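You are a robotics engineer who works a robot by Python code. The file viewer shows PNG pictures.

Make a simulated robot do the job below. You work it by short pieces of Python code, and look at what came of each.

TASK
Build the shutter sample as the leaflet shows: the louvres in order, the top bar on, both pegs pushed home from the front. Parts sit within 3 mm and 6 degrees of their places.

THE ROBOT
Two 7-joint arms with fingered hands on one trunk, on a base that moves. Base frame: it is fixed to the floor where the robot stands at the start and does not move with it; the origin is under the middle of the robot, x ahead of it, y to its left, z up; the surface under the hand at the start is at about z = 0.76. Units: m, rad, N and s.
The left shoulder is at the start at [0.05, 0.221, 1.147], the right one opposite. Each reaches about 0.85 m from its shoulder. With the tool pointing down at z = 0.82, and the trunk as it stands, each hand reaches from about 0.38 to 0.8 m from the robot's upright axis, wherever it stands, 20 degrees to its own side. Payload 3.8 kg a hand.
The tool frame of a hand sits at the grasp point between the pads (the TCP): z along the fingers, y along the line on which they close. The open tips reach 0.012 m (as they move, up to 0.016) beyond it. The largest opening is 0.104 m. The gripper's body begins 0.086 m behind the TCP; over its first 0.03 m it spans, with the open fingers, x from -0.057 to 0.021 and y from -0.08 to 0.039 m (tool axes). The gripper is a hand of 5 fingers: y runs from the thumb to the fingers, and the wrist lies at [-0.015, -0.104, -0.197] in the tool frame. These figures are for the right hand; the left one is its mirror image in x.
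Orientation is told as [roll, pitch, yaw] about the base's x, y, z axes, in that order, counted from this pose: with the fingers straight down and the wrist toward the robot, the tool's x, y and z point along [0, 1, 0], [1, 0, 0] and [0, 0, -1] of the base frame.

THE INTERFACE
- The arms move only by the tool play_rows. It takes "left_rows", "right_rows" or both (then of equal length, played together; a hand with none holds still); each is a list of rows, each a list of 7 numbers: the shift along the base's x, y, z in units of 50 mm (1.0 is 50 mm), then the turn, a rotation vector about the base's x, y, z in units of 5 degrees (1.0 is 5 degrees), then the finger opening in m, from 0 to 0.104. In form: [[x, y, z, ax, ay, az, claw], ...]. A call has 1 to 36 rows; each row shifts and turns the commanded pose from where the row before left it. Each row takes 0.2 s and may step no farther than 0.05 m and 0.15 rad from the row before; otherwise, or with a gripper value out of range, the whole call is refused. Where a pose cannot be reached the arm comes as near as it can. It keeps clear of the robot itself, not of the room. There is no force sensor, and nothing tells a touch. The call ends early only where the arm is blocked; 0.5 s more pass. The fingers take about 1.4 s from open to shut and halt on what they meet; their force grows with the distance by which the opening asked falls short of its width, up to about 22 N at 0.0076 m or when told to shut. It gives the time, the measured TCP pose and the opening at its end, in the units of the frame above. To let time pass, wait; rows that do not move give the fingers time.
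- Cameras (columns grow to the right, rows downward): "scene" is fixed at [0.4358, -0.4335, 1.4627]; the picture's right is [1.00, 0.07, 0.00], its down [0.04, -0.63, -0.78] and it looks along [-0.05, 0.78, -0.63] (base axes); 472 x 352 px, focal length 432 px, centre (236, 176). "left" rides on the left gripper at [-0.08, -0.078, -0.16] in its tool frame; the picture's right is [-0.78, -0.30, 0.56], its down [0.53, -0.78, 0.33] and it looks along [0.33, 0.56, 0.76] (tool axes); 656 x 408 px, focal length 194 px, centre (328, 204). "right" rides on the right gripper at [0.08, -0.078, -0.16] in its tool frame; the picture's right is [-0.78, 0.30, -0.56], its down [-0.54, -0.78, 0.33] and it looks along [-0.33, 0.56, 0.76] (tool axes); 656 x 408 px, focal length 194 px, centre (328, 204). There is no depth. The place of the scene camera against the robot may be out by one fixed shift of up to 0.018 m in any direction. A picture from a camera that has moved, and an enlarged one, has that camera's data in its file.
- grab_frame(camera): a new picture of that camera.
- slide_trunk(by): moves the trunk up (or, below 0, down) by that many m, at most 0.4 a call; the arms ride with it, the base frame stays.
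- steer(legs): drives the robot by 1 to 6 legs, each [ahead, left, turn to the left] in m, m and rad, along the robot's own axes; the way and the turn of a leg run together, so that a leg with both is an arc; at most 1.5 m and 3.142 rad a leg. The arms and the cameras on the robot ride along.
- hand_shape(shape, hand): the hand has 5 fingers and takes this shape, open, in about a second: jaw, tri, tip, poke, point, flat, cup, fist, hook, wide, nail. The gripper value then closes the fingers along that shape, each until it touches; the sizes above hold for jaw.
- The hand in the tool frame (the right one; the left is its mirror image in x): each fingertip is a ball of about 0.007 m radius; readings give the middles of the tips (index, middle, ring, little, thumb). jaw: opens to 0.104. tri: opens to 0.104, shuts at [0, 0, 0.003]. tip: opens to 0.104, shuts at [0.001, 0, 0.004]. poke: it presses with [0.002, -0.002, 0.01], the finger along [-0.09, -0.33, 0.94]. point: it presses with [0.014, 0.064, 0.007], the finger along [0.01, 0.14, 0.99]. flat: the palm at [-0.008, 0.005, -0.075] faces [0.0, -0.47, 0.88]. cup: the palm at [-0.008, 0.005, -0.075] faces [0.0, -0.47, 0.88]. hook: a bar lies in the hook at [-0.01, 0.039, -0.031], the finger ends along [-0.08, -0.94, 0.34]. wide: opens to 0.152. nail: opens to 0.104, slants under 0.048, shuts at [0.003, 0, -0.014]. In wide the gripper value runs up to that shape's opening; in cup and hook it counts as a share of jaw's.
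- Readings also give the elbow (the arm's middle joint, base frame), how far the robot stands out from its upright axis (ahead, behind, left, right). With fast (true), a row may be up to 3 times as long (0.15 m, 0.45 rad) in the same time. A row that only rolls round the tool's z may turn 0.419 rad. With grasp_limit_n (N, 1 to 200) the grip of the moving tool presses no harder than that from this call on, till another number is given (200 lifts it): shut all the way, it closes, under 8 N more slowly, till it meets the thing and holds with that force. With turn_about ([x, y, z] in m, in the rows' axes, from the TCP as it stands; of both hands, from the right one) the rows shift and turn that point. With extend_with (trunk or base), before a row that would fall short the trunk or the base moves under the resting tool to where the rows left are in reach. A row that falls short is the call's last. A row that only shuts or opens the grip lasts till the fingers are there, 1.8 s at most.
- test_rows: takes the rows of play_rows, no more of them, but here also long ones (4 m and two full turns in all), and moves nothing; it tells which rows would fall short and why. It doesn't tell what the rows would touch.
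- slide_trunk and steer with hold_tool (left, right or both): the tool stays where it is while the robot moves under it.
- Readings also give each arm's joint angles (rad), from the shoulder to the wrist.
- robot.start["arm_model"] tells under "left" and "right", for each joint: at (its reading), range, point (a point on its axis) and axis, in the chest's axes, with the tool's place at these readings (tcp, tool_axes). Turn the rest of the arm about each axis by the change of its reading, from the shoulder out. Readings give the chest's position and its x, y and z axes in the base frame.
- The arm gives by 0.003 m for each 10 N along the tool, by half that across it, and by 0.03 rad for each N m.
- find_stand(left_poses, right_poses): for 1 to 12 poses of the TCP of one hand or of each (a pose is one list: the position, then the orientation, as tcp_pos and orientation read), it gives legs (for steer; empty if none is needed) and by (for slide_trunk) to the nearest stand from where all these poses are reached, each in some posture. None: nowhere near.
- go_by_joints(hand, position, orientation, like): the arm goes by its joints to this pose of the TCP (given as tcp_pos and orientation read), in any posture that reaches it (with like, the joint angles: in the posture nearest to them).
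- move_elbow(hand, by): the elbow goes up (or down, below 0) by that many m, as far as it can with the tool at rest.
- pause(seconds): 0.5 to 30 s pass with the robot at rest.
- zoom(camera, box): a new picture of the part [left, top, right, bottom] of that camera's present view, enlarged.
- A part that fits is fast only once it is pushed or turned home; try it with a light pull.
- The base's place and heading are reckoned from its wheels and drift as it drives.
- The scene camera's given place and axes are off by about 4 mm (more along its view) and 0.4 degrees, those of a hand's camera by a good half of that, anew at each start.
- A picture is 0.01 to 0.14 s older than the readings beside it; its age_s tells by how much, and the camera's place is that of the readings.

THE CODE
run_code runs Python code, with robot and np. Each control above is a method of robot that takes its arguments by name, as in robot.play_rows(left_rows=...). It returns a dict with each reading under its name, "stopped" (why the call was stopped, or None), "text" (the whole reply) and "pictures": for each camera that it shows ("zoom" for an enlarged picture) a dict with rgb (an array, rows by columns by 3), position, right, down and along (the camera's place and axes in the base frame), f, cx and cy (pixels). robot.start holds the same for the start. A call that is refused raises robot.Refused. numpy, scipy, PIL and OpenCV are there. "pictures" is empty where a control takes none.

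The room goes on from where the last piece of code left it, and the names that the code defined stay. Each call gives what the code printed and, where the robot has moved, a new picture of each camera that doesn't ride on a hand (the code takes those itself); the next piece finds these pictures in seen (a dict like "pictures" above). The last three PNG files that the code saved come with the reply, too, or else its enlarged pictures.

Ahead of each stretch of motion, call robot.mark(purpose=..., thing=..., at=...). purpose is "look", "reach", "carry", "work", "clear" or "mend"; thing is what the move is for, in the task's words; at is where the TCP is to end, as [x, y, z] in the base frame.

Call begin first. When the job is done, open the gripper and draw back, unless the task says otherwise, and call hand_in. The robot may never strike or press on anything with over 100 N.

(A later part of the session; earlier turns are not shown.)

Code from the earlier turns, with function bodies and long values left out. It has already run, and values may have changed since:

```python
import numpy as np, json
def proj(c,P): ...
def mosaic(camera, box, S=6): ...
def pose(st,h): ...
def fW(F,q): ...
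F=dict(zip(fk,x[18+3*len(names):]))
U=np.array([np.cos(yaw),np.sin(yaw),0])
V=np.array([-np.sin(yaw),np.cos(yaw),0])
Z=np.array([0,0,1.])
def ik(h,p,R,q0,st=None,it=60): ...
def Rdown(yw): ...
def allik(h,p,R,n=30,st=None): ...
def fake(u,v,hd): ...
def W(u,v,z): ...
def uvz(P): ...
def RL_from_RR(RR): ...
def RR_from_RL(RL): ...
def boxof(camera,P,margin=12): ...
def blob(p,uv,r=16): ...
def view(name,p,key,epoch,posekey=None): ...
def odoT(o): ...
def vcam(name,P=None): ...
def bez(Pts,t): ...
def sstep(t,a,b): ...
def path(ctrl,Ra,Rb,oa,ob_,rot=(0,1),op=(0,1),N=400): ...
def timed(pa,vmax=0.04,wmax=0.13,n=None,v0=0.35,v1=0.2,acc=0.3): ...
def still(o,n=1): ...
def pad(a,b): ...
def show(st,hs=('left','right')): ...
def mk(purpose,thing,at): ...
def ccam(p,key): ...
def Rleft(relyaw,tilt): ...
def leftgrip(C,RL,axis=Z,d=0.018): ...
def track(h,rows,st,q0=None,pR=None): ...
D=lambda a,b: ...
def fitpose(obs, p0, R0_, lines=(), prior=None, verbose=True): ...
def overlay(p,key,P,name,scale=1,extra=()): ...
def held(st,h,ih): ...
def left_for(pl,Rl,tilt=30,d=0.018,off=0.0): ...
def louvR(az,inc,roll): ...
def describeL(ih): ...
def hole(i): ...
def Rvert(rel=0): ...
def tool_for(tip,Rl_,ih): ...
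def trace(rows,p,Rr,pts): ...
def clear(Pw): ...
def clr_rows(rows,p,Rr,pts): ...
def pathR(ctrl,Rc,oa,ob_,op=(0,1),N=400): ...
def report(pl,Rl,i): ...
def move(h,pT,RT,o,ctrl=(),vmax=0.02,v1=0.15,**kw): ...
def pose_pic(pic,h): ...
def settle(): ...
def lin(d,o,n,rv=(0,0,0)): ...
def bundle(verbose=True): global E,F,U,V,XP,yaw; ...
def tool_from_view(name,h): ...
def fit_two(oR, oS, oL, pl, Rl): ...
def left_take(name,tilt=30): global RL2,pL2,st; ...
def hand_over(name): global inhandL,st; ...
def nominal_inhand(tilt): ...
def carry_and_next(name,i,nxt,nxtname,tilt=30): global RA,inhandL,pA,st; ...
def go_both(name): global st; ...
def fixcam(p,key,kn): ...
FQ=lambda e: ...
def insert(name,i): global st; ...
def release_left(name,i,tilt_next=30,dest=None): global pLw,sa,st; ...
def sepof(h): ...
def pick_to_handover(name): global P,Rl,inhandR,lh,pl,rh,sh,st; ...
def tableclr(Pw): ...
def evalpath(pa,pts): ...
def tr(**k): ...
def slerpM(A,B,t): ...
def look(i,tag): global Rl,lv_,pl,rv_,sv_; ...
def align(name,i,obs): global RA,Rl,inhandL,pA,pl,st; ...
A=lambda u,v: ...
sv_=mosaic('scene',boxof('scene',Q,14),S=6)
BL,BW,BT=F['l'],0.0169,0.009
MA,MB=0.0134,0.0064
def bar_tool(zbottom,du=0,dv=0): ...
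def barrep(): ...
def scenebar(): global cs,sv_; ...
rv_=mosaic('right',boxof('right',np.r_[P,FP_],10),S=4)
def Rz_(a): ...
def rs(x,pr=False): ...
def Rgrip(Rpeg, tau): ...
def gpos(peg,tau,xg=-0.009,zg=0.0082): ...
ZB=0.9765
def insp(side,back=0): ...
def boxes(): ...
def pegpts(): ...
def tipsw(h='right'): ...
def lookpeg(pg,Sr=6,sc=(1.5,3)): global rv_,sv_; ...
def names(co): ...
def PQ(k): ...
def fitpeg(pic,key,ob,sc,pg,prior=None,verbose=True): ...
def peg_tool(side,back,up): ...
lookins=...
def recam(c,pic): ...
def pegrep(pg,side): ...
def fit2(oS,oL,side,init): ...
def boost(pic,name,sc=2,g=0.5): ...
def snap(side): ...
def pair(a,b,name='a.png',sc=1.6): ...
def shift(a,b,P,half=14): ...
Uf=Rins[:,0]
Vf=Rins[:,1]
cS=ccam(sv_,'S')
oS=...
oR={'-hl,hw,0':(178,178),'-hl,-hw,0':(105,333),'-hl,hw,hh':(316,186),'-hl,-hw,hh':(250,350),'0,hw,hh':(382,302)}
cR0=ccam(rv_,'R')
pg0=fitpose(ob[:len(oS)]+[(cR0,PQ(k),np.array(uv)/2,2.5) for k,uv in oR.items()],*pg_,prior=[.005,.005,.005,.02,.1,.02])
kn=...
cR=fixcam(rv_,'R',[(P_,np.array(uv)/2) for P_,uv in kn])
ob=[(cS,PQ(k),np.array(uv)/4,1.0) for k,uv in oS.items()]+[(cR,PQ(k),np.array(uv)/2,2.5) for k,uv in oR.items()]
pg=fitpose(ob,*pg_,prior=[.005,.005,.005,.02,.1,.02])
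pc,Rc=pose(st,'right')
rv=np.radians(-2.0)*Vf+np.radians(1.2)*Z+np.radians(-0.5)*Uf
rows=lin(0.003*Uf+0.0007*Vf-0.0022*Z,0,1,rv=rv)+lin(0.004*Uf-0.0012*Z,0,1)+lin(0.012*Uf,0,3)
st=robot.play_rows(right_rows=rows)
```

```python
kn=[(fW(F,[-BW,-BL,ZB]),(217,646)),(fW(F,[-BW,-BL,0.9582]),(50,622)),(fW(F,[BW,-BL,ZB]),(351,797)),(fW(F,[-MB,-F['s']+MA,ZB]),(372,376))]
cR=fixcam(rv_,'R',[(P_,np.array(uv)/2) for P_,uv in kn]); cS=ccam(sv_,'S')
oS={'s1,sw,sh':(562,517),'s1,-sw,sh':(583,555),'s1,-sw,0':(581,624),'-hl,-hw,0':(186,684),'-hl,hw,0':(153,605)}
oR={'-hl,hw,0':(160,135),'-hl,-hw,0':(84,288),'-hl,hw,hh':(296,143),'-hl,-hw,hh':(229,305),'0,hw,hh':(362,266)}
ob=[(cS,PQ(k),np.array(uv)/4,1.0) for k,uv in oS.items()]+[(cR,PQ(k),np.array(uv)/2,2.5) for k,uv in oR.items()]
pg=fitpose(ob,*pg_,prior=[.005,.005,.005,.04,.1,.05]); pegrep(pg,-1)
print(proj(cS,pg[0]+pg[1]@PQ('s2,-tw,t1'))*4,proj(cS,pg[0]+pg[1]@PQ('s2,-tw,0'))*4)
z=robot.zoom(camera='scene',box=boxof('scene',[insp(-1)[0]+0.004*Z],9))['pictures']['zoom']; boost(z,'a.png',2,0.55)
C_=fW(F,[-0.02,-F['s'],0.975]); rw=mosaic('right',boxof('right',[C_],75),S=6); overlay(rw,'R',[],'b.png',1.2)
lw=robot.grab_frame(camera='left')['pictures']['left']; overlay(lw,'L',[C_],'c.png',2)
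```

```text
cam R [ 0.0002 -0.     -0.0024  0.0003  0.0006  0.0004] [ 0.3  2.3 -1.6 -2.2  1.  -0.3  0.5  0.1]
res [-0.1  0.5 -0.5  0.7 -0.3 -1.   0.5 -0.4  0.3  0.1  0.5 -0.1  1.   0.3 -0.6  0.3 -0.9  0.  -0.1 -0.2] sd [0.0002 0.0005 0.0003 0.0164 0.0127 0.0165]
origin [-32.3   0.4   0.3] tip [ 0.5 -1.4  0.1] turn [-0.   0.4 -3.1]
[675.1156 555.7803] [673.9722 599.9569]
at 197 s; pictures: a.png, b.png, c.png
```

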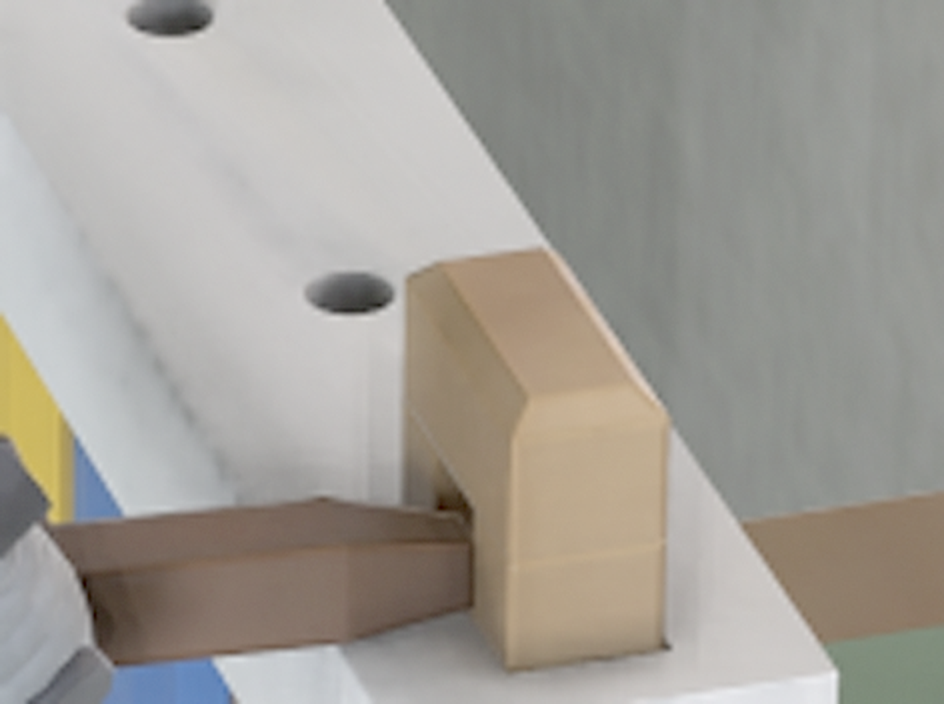

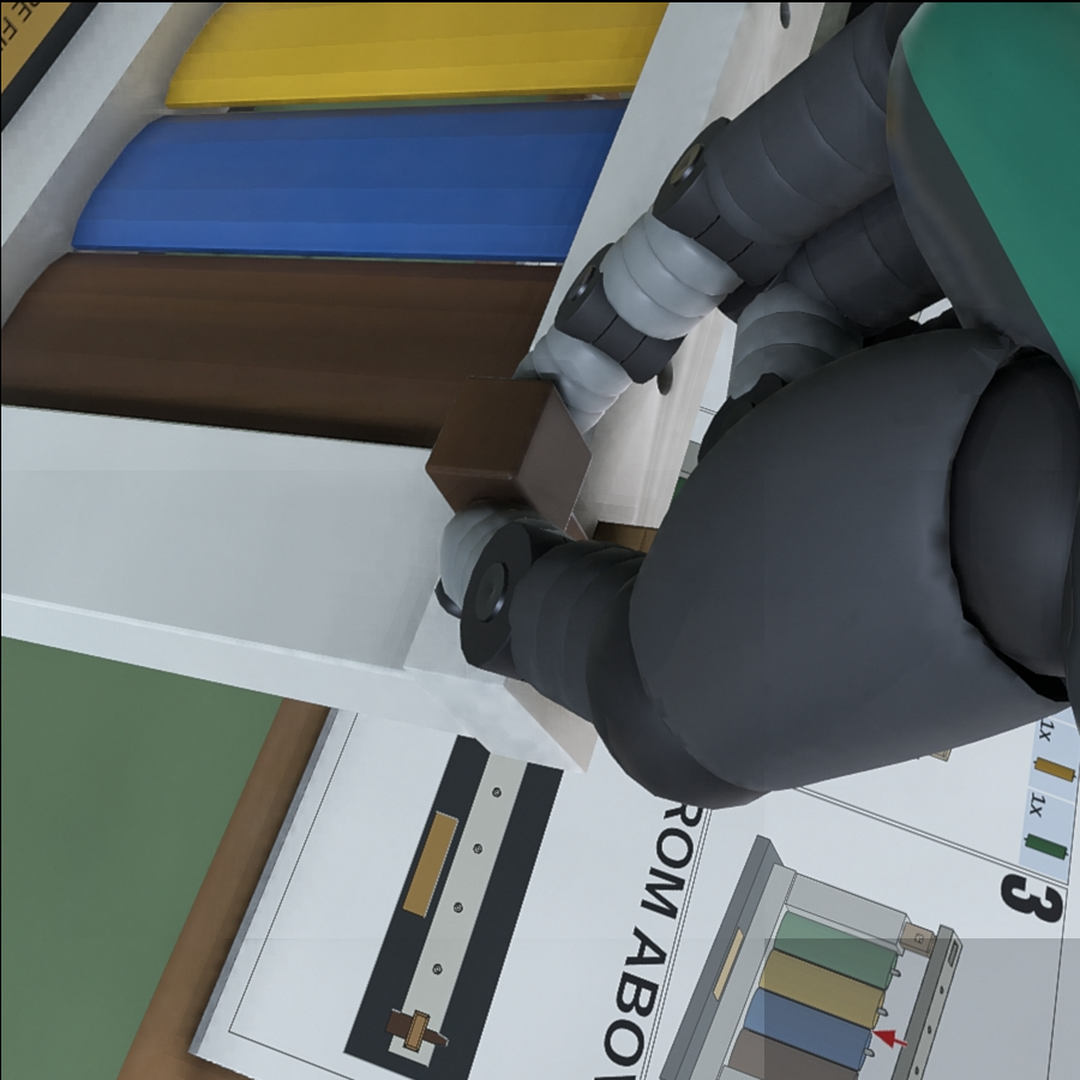

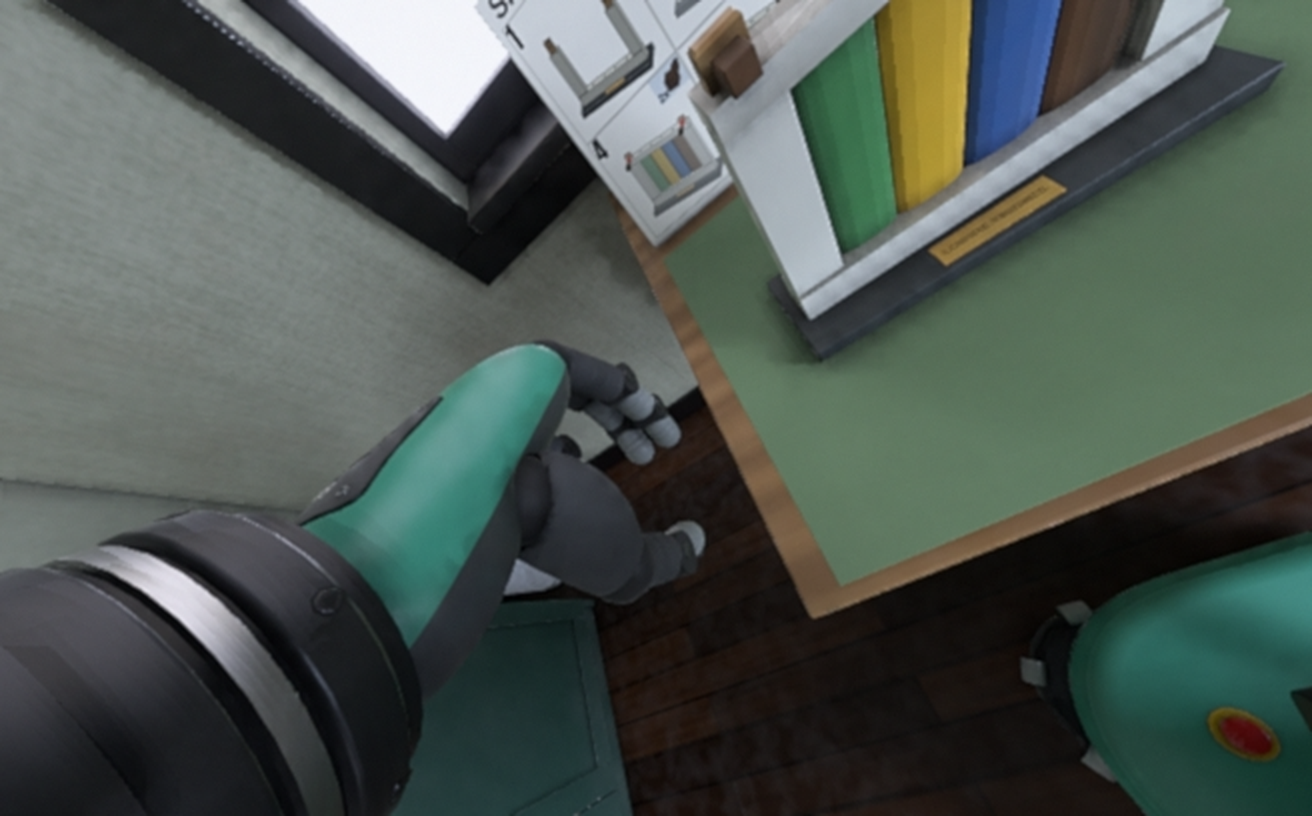

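```python
pc,Rc=pose(st,'right')
print((tipsw()-pg[0])@pg[1])
ihP=(Rc.T@(pg[0]-pc),Rc.T@pg[1])
mk('mend','peg',pc+0.008*Uf)
rows=lin(-0.0035*Uf+0.0002*Z,0,1)+lin(0.0002*Vf,0,2,rv=np.radians(3.2)*Z)+lin(0.0105*Uf,0,3)
st=robot.play_rows(right_rows=rows)
print(st['stopped'],[l for l in st['text'].split('\n') if 'reach' in l],uvz(pose(st,'right')[0]),st['right_opening'],st['right_fingertips'])
lookins(-1,left=False)
```

```text
[[-0.0077  0.013   0.0084]
 [-0.0068 -0.0136  0.0087]]
None [] [0.5104 0.2901 0.9872] 0.0111 [[0.001, 0.0135, 0.0041], [-0.0096, -0.0024, -0.0576], [-0.025, -0.0054, -0.0628], [-0.0373, -0.0059, -0.0692], [-0.0007, -0.0115, 0.0025]]
(438, 390, 3) (186, 246, 3)
at 198 s; pictures: scene, a.png, b.png
```

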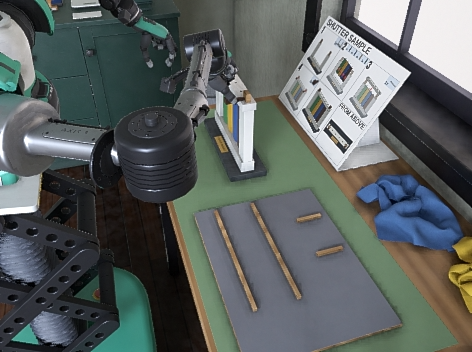

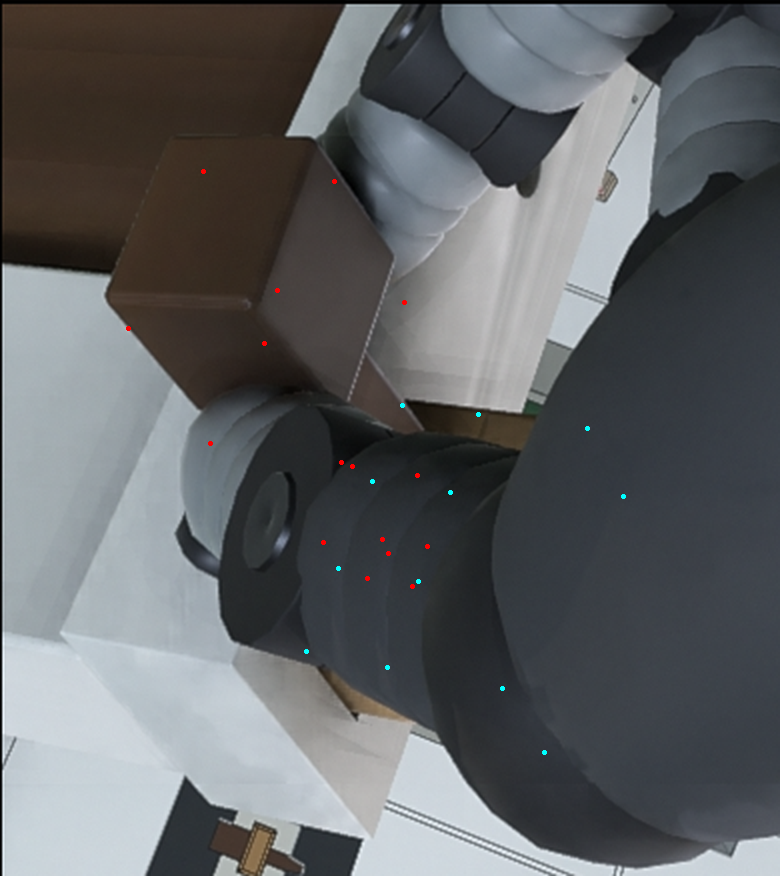

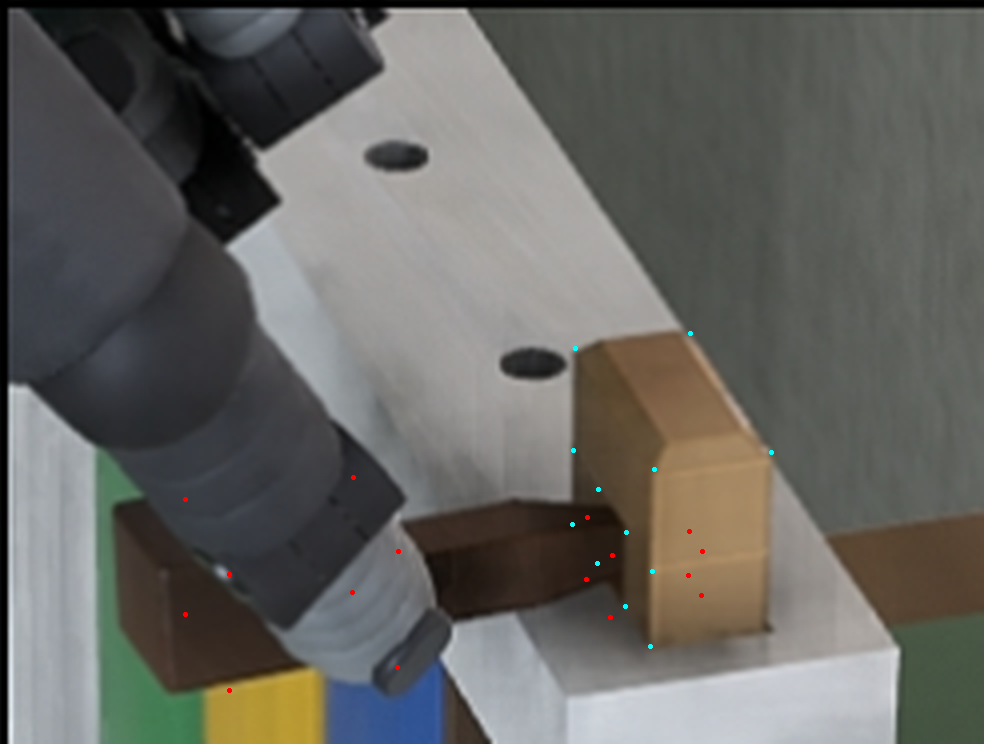

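```python
z=robot.zoom(camera='scene',box=boxof('scene',[insp(-1)[0]+0.004*Z-0.004*U],10))['pictures']['zoom']; boost(z,'a.png',2.6,0.45); zt_=z
z=robot.zoom(camera='scene',box=boxof('scene',[insp(-1)[0]+0.004*Z-0.025*U],18))['pictures']['zoom']; boost(z,'b.png',2.6,0.5); zw_=z
boost(rv_,'c.png',2.6,0.55); print(st['text'])
```

```text
time: 198.4
left_tcp_pos: [0.1261, 0.7608, 0.931]
left_orientation: [-0.001, -0.002, 0.379]
left_opening: 0.0384
left_shape: tri
left_fingertips: [[-0.0095, 0.0268, 0.004], [0.0092, 0.026, 0.0034], [0.0251, -0.0075, -0.0553], [0.0362, -0.0082, -0.0625], [0.0003, -0.0273, 0.0028]]
left_joint angles: [0.881, 2.054, -0.986, 2.334, 1.319, -0.627, 0.634]
left_elbow: [-0.2863, 0.7063, 1.2435]
right_tcp_pos: [0.3658, 0.4592, 0.9872]
right_orientation: [-0.556, 0.011, 2.02]
right_opening: 0.0111
right_shape: tip
right_fingertips: [[0.001, 0.0135, 0.0041], [-0.0096, -0.0024, -0.0576], [-0.025, -0.0054, -0.0628], [-0.0373, -0.0059, -0.0692], [-0.0007, -0.0115, 0.0025]]
right_joint angles: [1.745, 0.688, -1.559, 1.941, 1.389, -0.796, -0.511]
right_elbow: [0.3143, 0.001, 1.1572]
right joints allow a turn about the tool's z of: [2.094, -2.967]
trunk travel left (down, up): [-0.225, 0.231]
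robot x, y, heading: [-0.099, 0.2561, 0.361]
stands out: [0.532, 0.357, 0.561, 0.443]
chest position: [-0.0887, 0.2568, 1.1532]
chest axes: [[0.9265, 0.3491, -0.1404], [-0.3526, 0.9358, -0.0001], [0.1313, 0.0496, 0.9901]]
at 198 s; pictures: a.png, b.png, c.png
```

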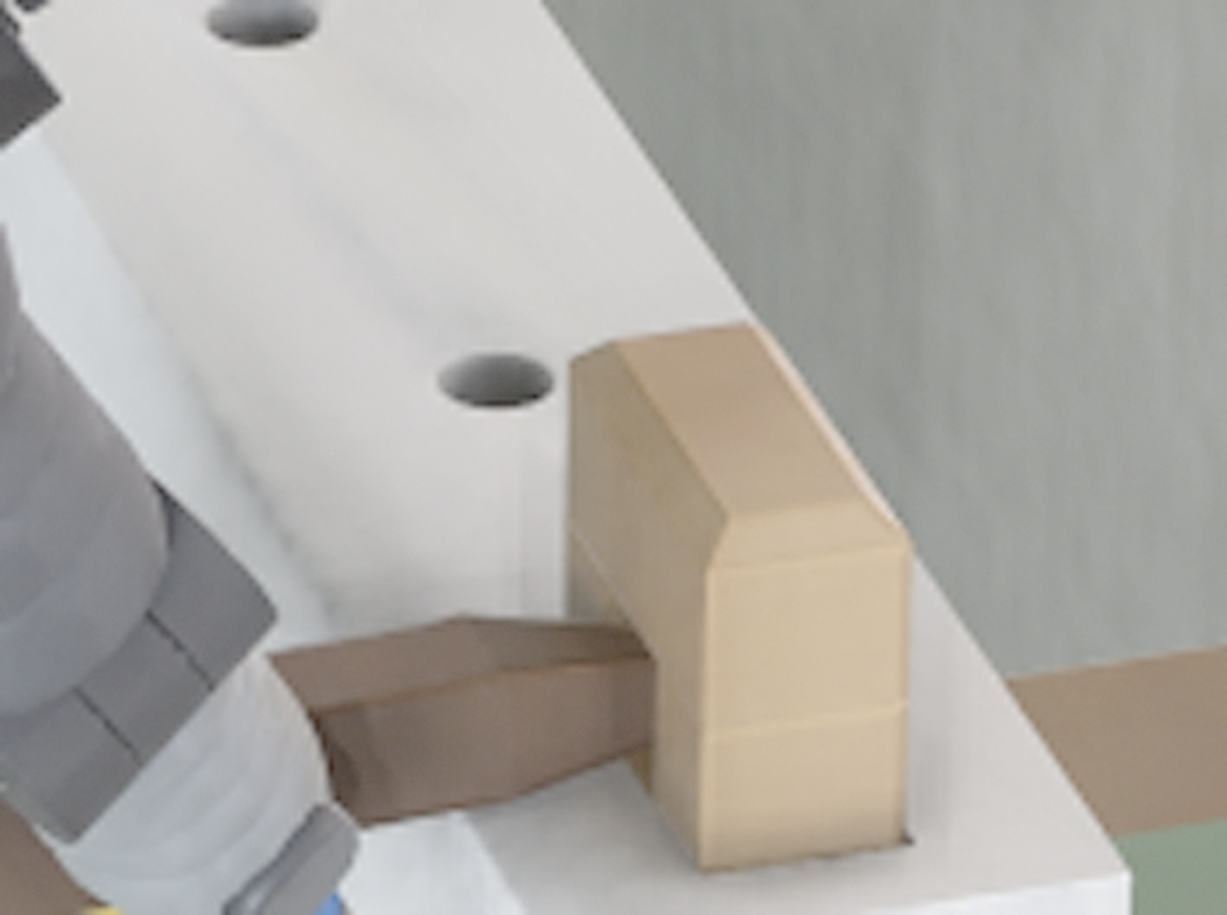

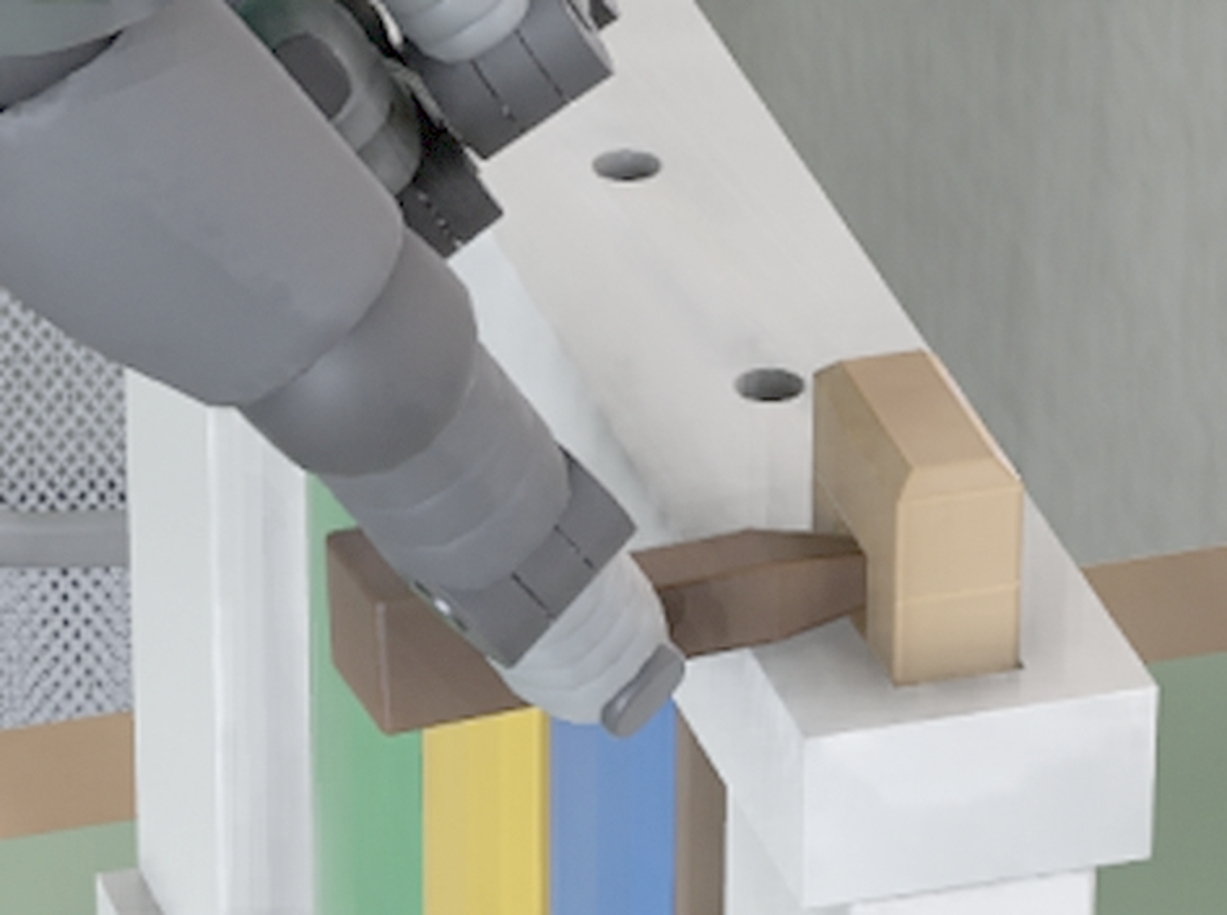

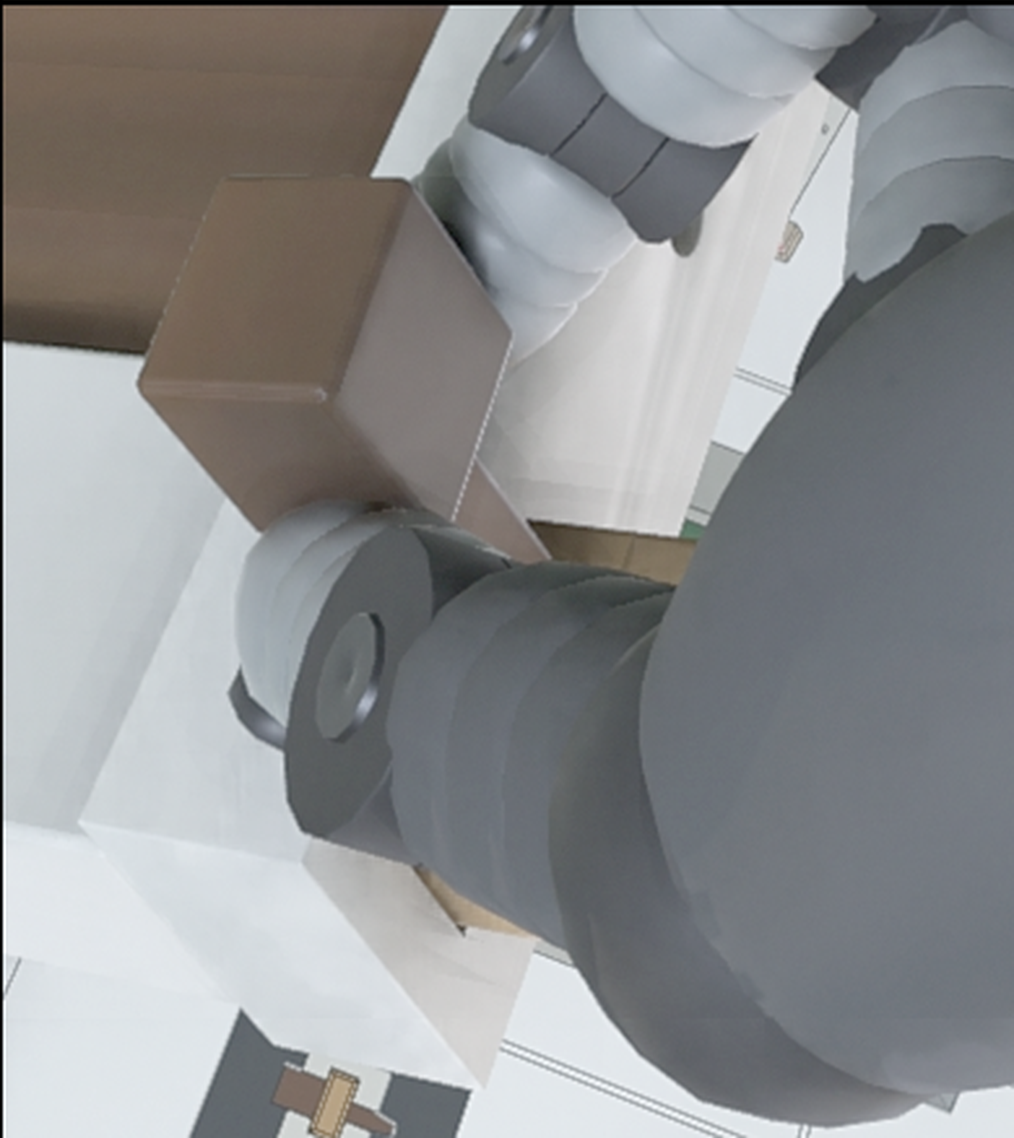

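```python
kn=[(fW(F,[-BW,-BL,ZB]),(303,862)),(fW(F,[-BW,-BL,0.9582]),(79,823)),(fW(F,[BW,-BL,ZB]),(485,1089)),(fW(F,[MB,-F['s']-MA,ZB]),(464,937))]
cR=fixcam(rv_,'R',[(P_,np.array(uv)/2.6) for P_,uv in kn]); cW=ccam(zw_,'S'); cT=ccam(zt_,'S')
oW={'-hl,hw,hh':(326,538),'-hl,-hw,hh':(381,603),'-hl,-hw,0':(388,735),'-hl,hw,0':(332,662)}
oT={'s1,sw,sh':(465,614),'s1,-sw,sh':(502,671),'s1,-sw,0':(515,795)}
oR={'-hl,hw,0':(222,175),'-hl,-hw,0':(135,385),'-hl,hw,hh':(408,178),'-hl,-hw,hh':(325,400),'0,hw,hh':(513,335)}
ob=[(cW,PQ(k),np.array(uv)/2.6,1.3) for k,uv in oW.items()]+[(cT,PQ(k),np.array(uv)/2.6,2) for k,uv in oT.items()]+[(cR,PQ(k),np.array(uv)/2.6,2.5) for k,uv in oR.items()]
pg=fitpose(ob,*pg,prior=[.005,.005,.005,.05,.2,.1]); pegrep(pg,-1)
p_,Rp=insp(-1)
for k in ['s1,-sw,0','s1,sw,0','s1,-sw,sh','s1,sw,sh','s2,-.0023,.0011','s2,.0023,.0011','s2,-.0023,.0059','s2,.0023,.0059']:
    print(k,((pg[0]+pg[1]@PQ(k)-p_)@Rp*1000).round(1),(proj(cT,pg[0]+pg[1]@PQ(k))*2.6).round())
print('tips in peg',(tipsw()-pg[0])@pg[1]*1000,'tips rel hole',(tipsw()-p_)@Rp*1000)
for q in ([-F['t'],-F['s']-F['hw'],F['zh1']],[-F['t'],-F['s']+F['hw'],F['zh1']],[-F['t'],-F['s']-F['hw'],ZB],[-F['t'],-F['s']-F['k'],ZB],[-F['t'],-F['s']-F['k'],F['zh1']],[F['t'],-F['s']-F['k'],F['zh1']]): print((proj(cT,fW(F,q))*2.6).round())
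```

```text
cam R [-0.0003 -0.0005 -0.0015 -0.0002 -0.0001  0.0007] [ 0.9  0.5 -1.  -1.4  0.   0.1  0.1  0.7]
res [-0.5 -0.4 -0.6  1.4 -0.5 -0.5 -0.  -0.3 -0.5  0.9  1.8  1.1 -0.  -1.6  1.   0.2  1.3  1.1 -0.8 -0.2 -0.2 -0.1 -0.4 -0.8] sd [0.0001 0.0004 0.0002 0.0129 0.0085 0.0107]
origin [-30.7   0.6   0. ] tip [2.1 2.5 0.9] turn [-2.7 -1.7  3.3]
s1,-sw,0 [-7.7 -2.1  0.9] [515. 787.]
s1,sw,0 [-8.1  5.9  0.5] [466. 728.]
s1,-sw,sh [-7.9 -1.7  7.7] [511. 677.]
s1,sw,sh [-8.3  6.2  7.3] [462. 619.]
s2,-.0023,.0011 [2.2 0.2 2.1] [669. 723.]
s2,.0023,.0011 [1.9 4.8 1.9] [640. 690.]
s2,-.0023,.0059 [2.  0.5 6.9] [667. 646.]
s2,.0023,.0059 [1.8 5.1 6.7] [638. 613.]
tips in peg [[  0.2875  13.3611   7.162 ]
 [  1.5793 -11.6811   8.4531]] tips rel hole [[-31.4381  14.238    6.5415]
 [-28.7622 -10.5992   9.0726]]
[660. 673.]
[612. 599.]
[657. 802.]
[701. 871.]
[704. 742.]
[906. 713.]
at 198 s; pictures: none, as the robot has not moved
```

```python
pc,Rc=pose(st,'right')
ihP=(Rc.T@(pg[0]-pc),Rc.T@pg[1])
mk('mend','peg',pc)
rows=lin(-0.0004*Vf+0.0001*Z,0,2,rv=np.radians(-3.2)*Z+np.radians(1.2)*Uf)
st=robot.play_rows(right_rows=rows)
print(st['stopped'],uvz(pose(st,'right')[0]),st['right_orientation'],st['right_opening'],st['right_fingertips'])
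BT_=boxof('scene',[insp(-1)[0]+0.004*Z-0.004*U],10); BW_=boxof('scene',[insp(-1)[0]+0.004*Z-0.025*U],18)
def look3():
    global zt_,zw_,rv_,pg_
    zt_=robot.zoom(camera='scene',box=BT_)['pictures']['zoom']; boost(zt_,'a.png',2.6,0.45)
    zw_=robot.zoom(camera='scene',box=BW_)['pictures']['zoom']; boost(zw_,'b.png',2.6,0.5)
    rv_=mosaic('right',BR_,S=6); boost(rv_,'c.png',2.6,0.55); pg_=held(st,'right',ihP)
b0=robot.grab_frame(camera='right')['pictures']['right']; x0_=int(round(b0['cx']-rv_['cx']/6)); y0_=int(round(b0['cy']-rv_['cy']/6)); BR_=[x0_,y0_,x0_+65,y0_+73]
look3()
```

```text
None [0.5106 0.2907 0.9877] [-0.555, -0.013, 1.963] 0.0108 [[0.001, 0.0135, 0.0041], [-0.0096, -0.0024, -0.0576], [-0.025, -0.0054, -0.0628], [-0.0373, -0.0059, -0.0692], [-0.0009, -0.0116, 0.0014]]
at 199 s; pictures: scene, a.png, b.png, c.png
```

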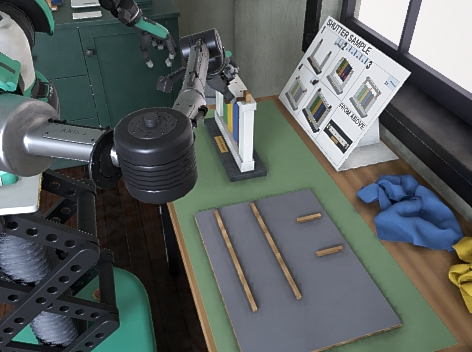

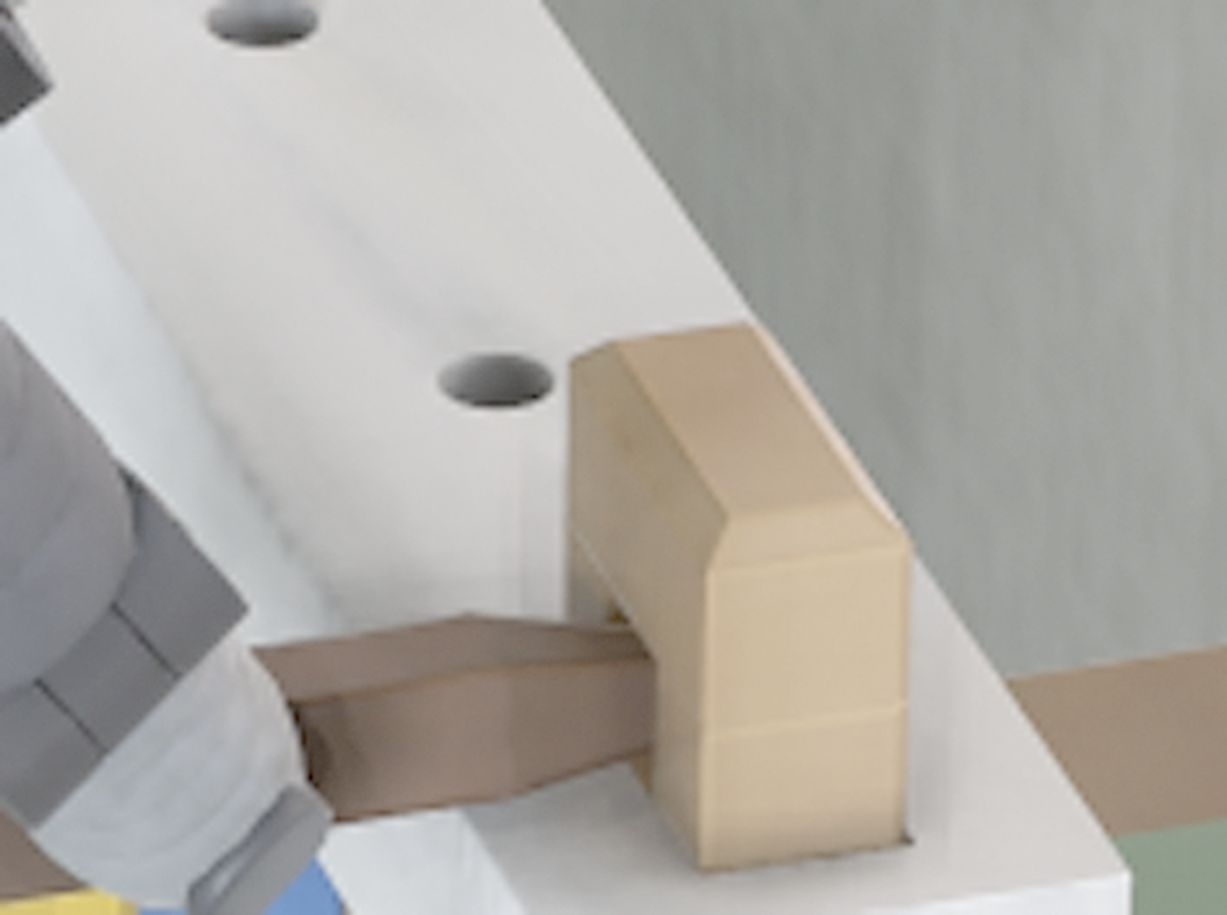

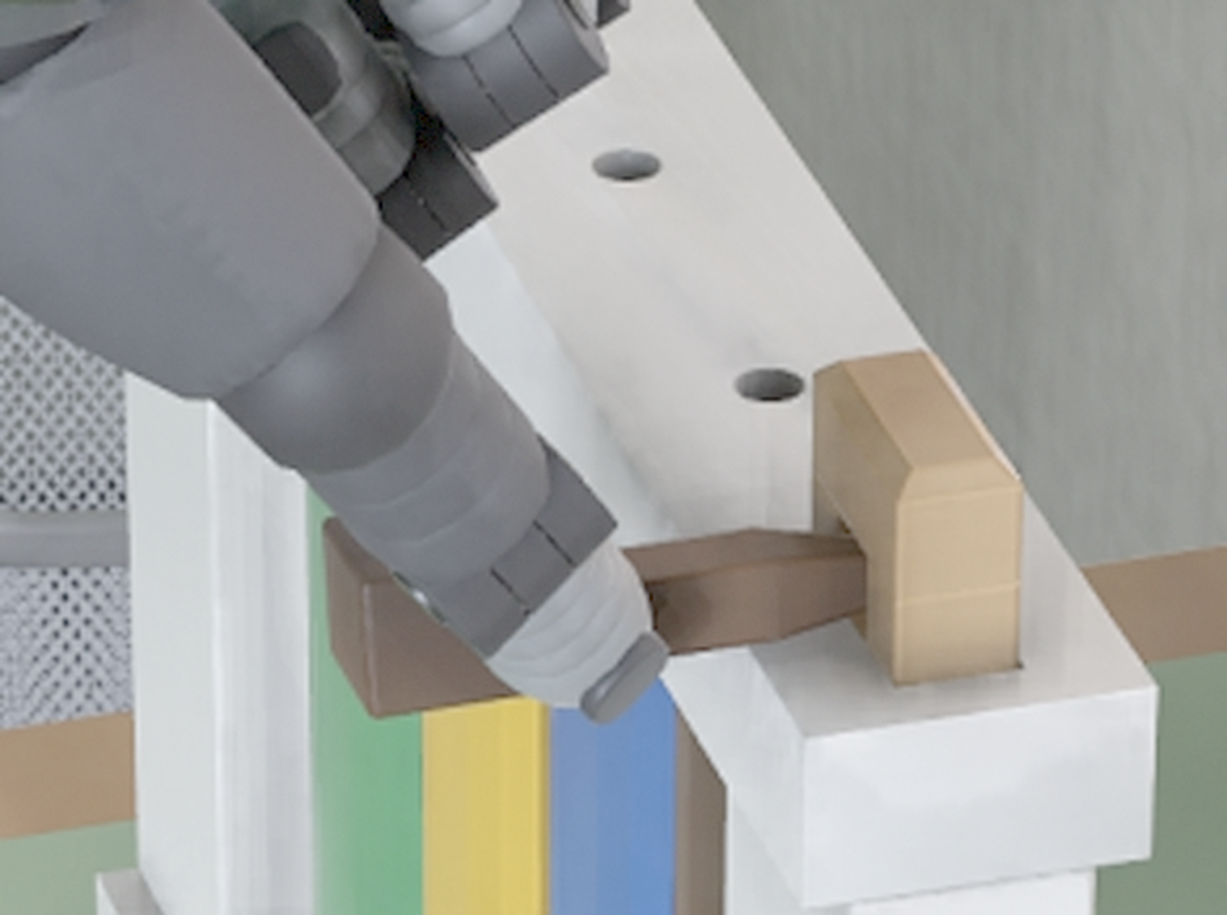

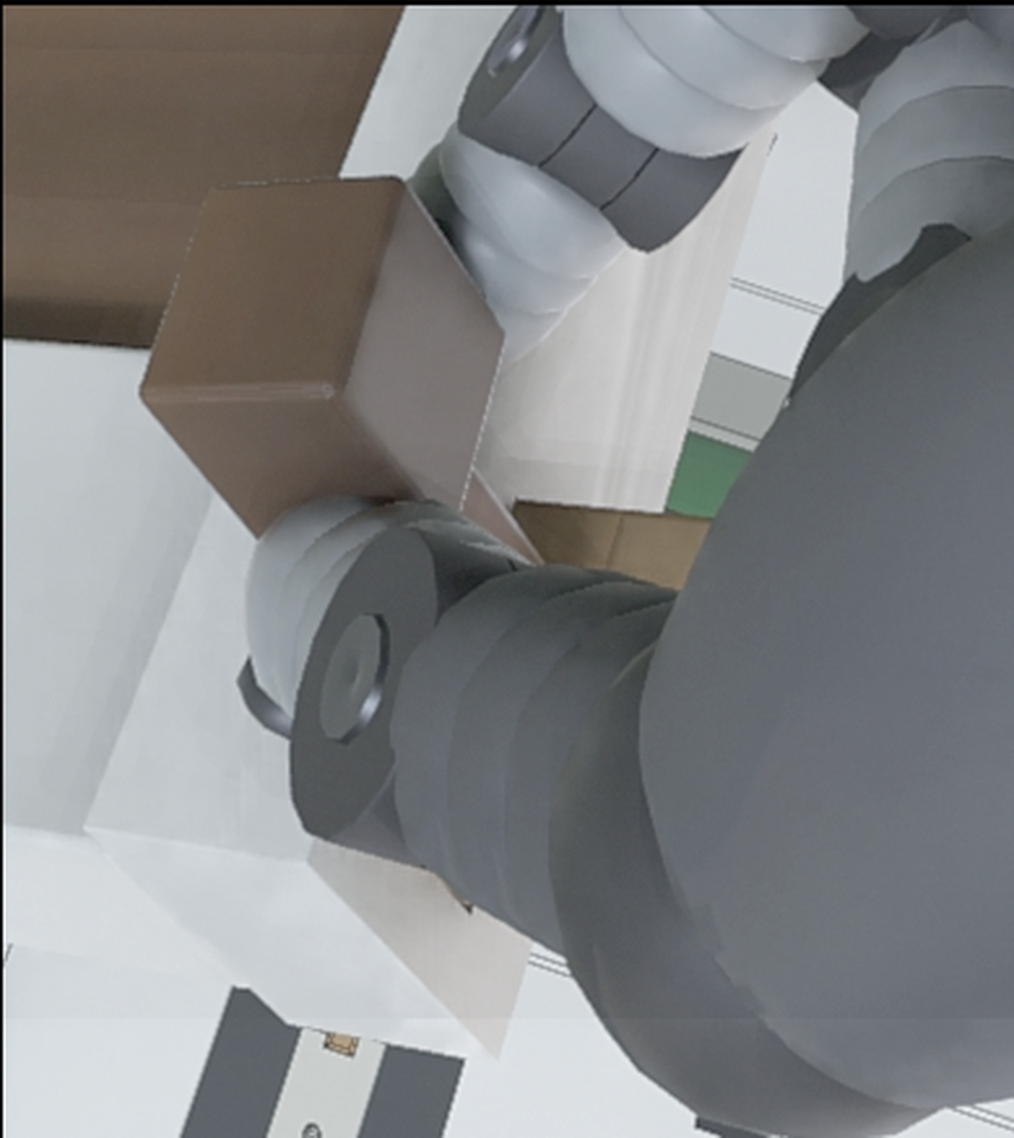

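```python
def fit3(kn_,oW,oT,oR):
    global pg
    names_={'a':[-BW,-BL,ZB],'b':[-BW,-BL,0.9582],'c':[BW,-BL,ZB],'d':[MB,-F['s']-MA,ZB],'e':[-MB,-F['s']+MA,ZB],'f':[-F['t'],-F['s']+F['k'],F['zh1']],'g':[-F['t'],-F['s']+F['k'],F['zt']]}
    cR=fixcam(rv_,'R',[(fW(F,names_[k]),np.array(uv)/2.6) for k,uv in kn_.items()]); cW=ccam(zw_,'S'); cT=ccam(zt_,'S')
    ob=[(cW,PQ(k),np.array(uv)/2.6,1.3) for k,uv in oW.items()]+[(cT,PQ(k),np.array(uv)/2.6,2) for k,uv in oT.items()]+[(cR,PQ(k),np.array(uv)/2.6,2.5) for k,uv in oR.items()]
    pg=fitpose(ob,*pg,prior=[.01,.005,.005,.1,.2,.1]); pegrep(pg,-1)
    p_,Rp=insp(-1)
    for k in ['s1,-sw,0','s1,sw,0','s1,-sw,sh','s1,sw,sh','s2,0,.0035']: print(k,((pg[0]+pg[1]@PQ(k)-p_)@Rp*1000).round(1))
    print('tips in peg',((tipsw()-pg[0])@pg[1]*1000).round(1))
fit3({'a':(307,861),'b':(84,829),'c':(499,1061),'d':(471,914),'e':(514,500),'f':(624,511)},
 {'-hl,hw,hh':(322,519),'-hl,-hw,hh':(367,580),'-hl,-hw,0':(375,718),'-hl,hw,0':(331,655)},
 {'s1,sw,sh':(470,613),'s1,-sw,sh':(503,668),'s1,-sw,0':(513,796)},
 {'-hl,hw,0':(214,186),'-hl,-hw,0':(137,395),'-hl,hw,hh':(401,175),'-hl,-hw,hh':(330,397),'0,hw,hh':(505,333)})
```

```text
cam R [ 0.0001 -0.0009 -0.0007  0.     -0.0001  0.0006] [ 1.6  0.4 -1.3 -1.8  0.2  0.2  0.5  1.3  1.5 -1.9 -2.6  1.7]
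res [-0.1  1.  -0.6  2.  -0.5 -0.7 -0.3 -1.4 -0.2  1.4  1.2  0.9  0.1 -2.   0.4 -0.1  1.4  1.1 -0.6 -0.3  0.6 -0.2 -0.2 -0.6] sd [0.0001 0.0004 0.0002 0.013  0.0088 0.0114]
origin [-31.3  -0.2   1.3] tip [ 1.5 -0.5  2.1] turn [-5.8 -1.2 -0.5]
s1,-sw,0 [-8.5 -4.4  2.2]
s1,sw,0 [-8.4  3.6  1.4]
s1,-sw,sh [-8.6 -3.7  9. ]
s1,sw,sh [-8.5  4.2  8.2]
s2,0,.0035 [ 1.5 -0.1  5.5]
tips in peg [[  0.9  14.4   7.5]
 [  2.  -10.9   7.9]]
at 199 s; pictures: none, as the robot has not moved
```

```python
pc,Rc=pose(st,'right')
ihP=(Rc.T@(pg[0]-pc),Rc.T@pg[1])
mk('work','peg',pc+0.02*Uf)
rows=lin(-0.0002*Vf-0.0011*Z+0.0005*Uf,0,2,rv=np.radians(4.5)*Uf+np.radians(0.6)*Vf)+lin(0.0035*Uf,0,2)
st=robot.play_rows(right_rows=rows)
print(st['stopped'],uvz(pose(st,'right')[0]),st['right_orientation'],st['right_opening'],st['right_fingertips'])
look3()
```

```text
None [0.5138 0.2885 0.9877] [-0.548, -0.092, 1.963] 0.0108 [[0.0006, 0.0122, 0.004], [-0.0096, -0.0024, -0.0576], [-0.025, -0.0054, -0.0628], [-0.0373, -0.0059, -0.0692], [-0.0009, -0.0116, 0.0014]]
at 200 s; pictures: scene, a.png, b.png, c.png
```

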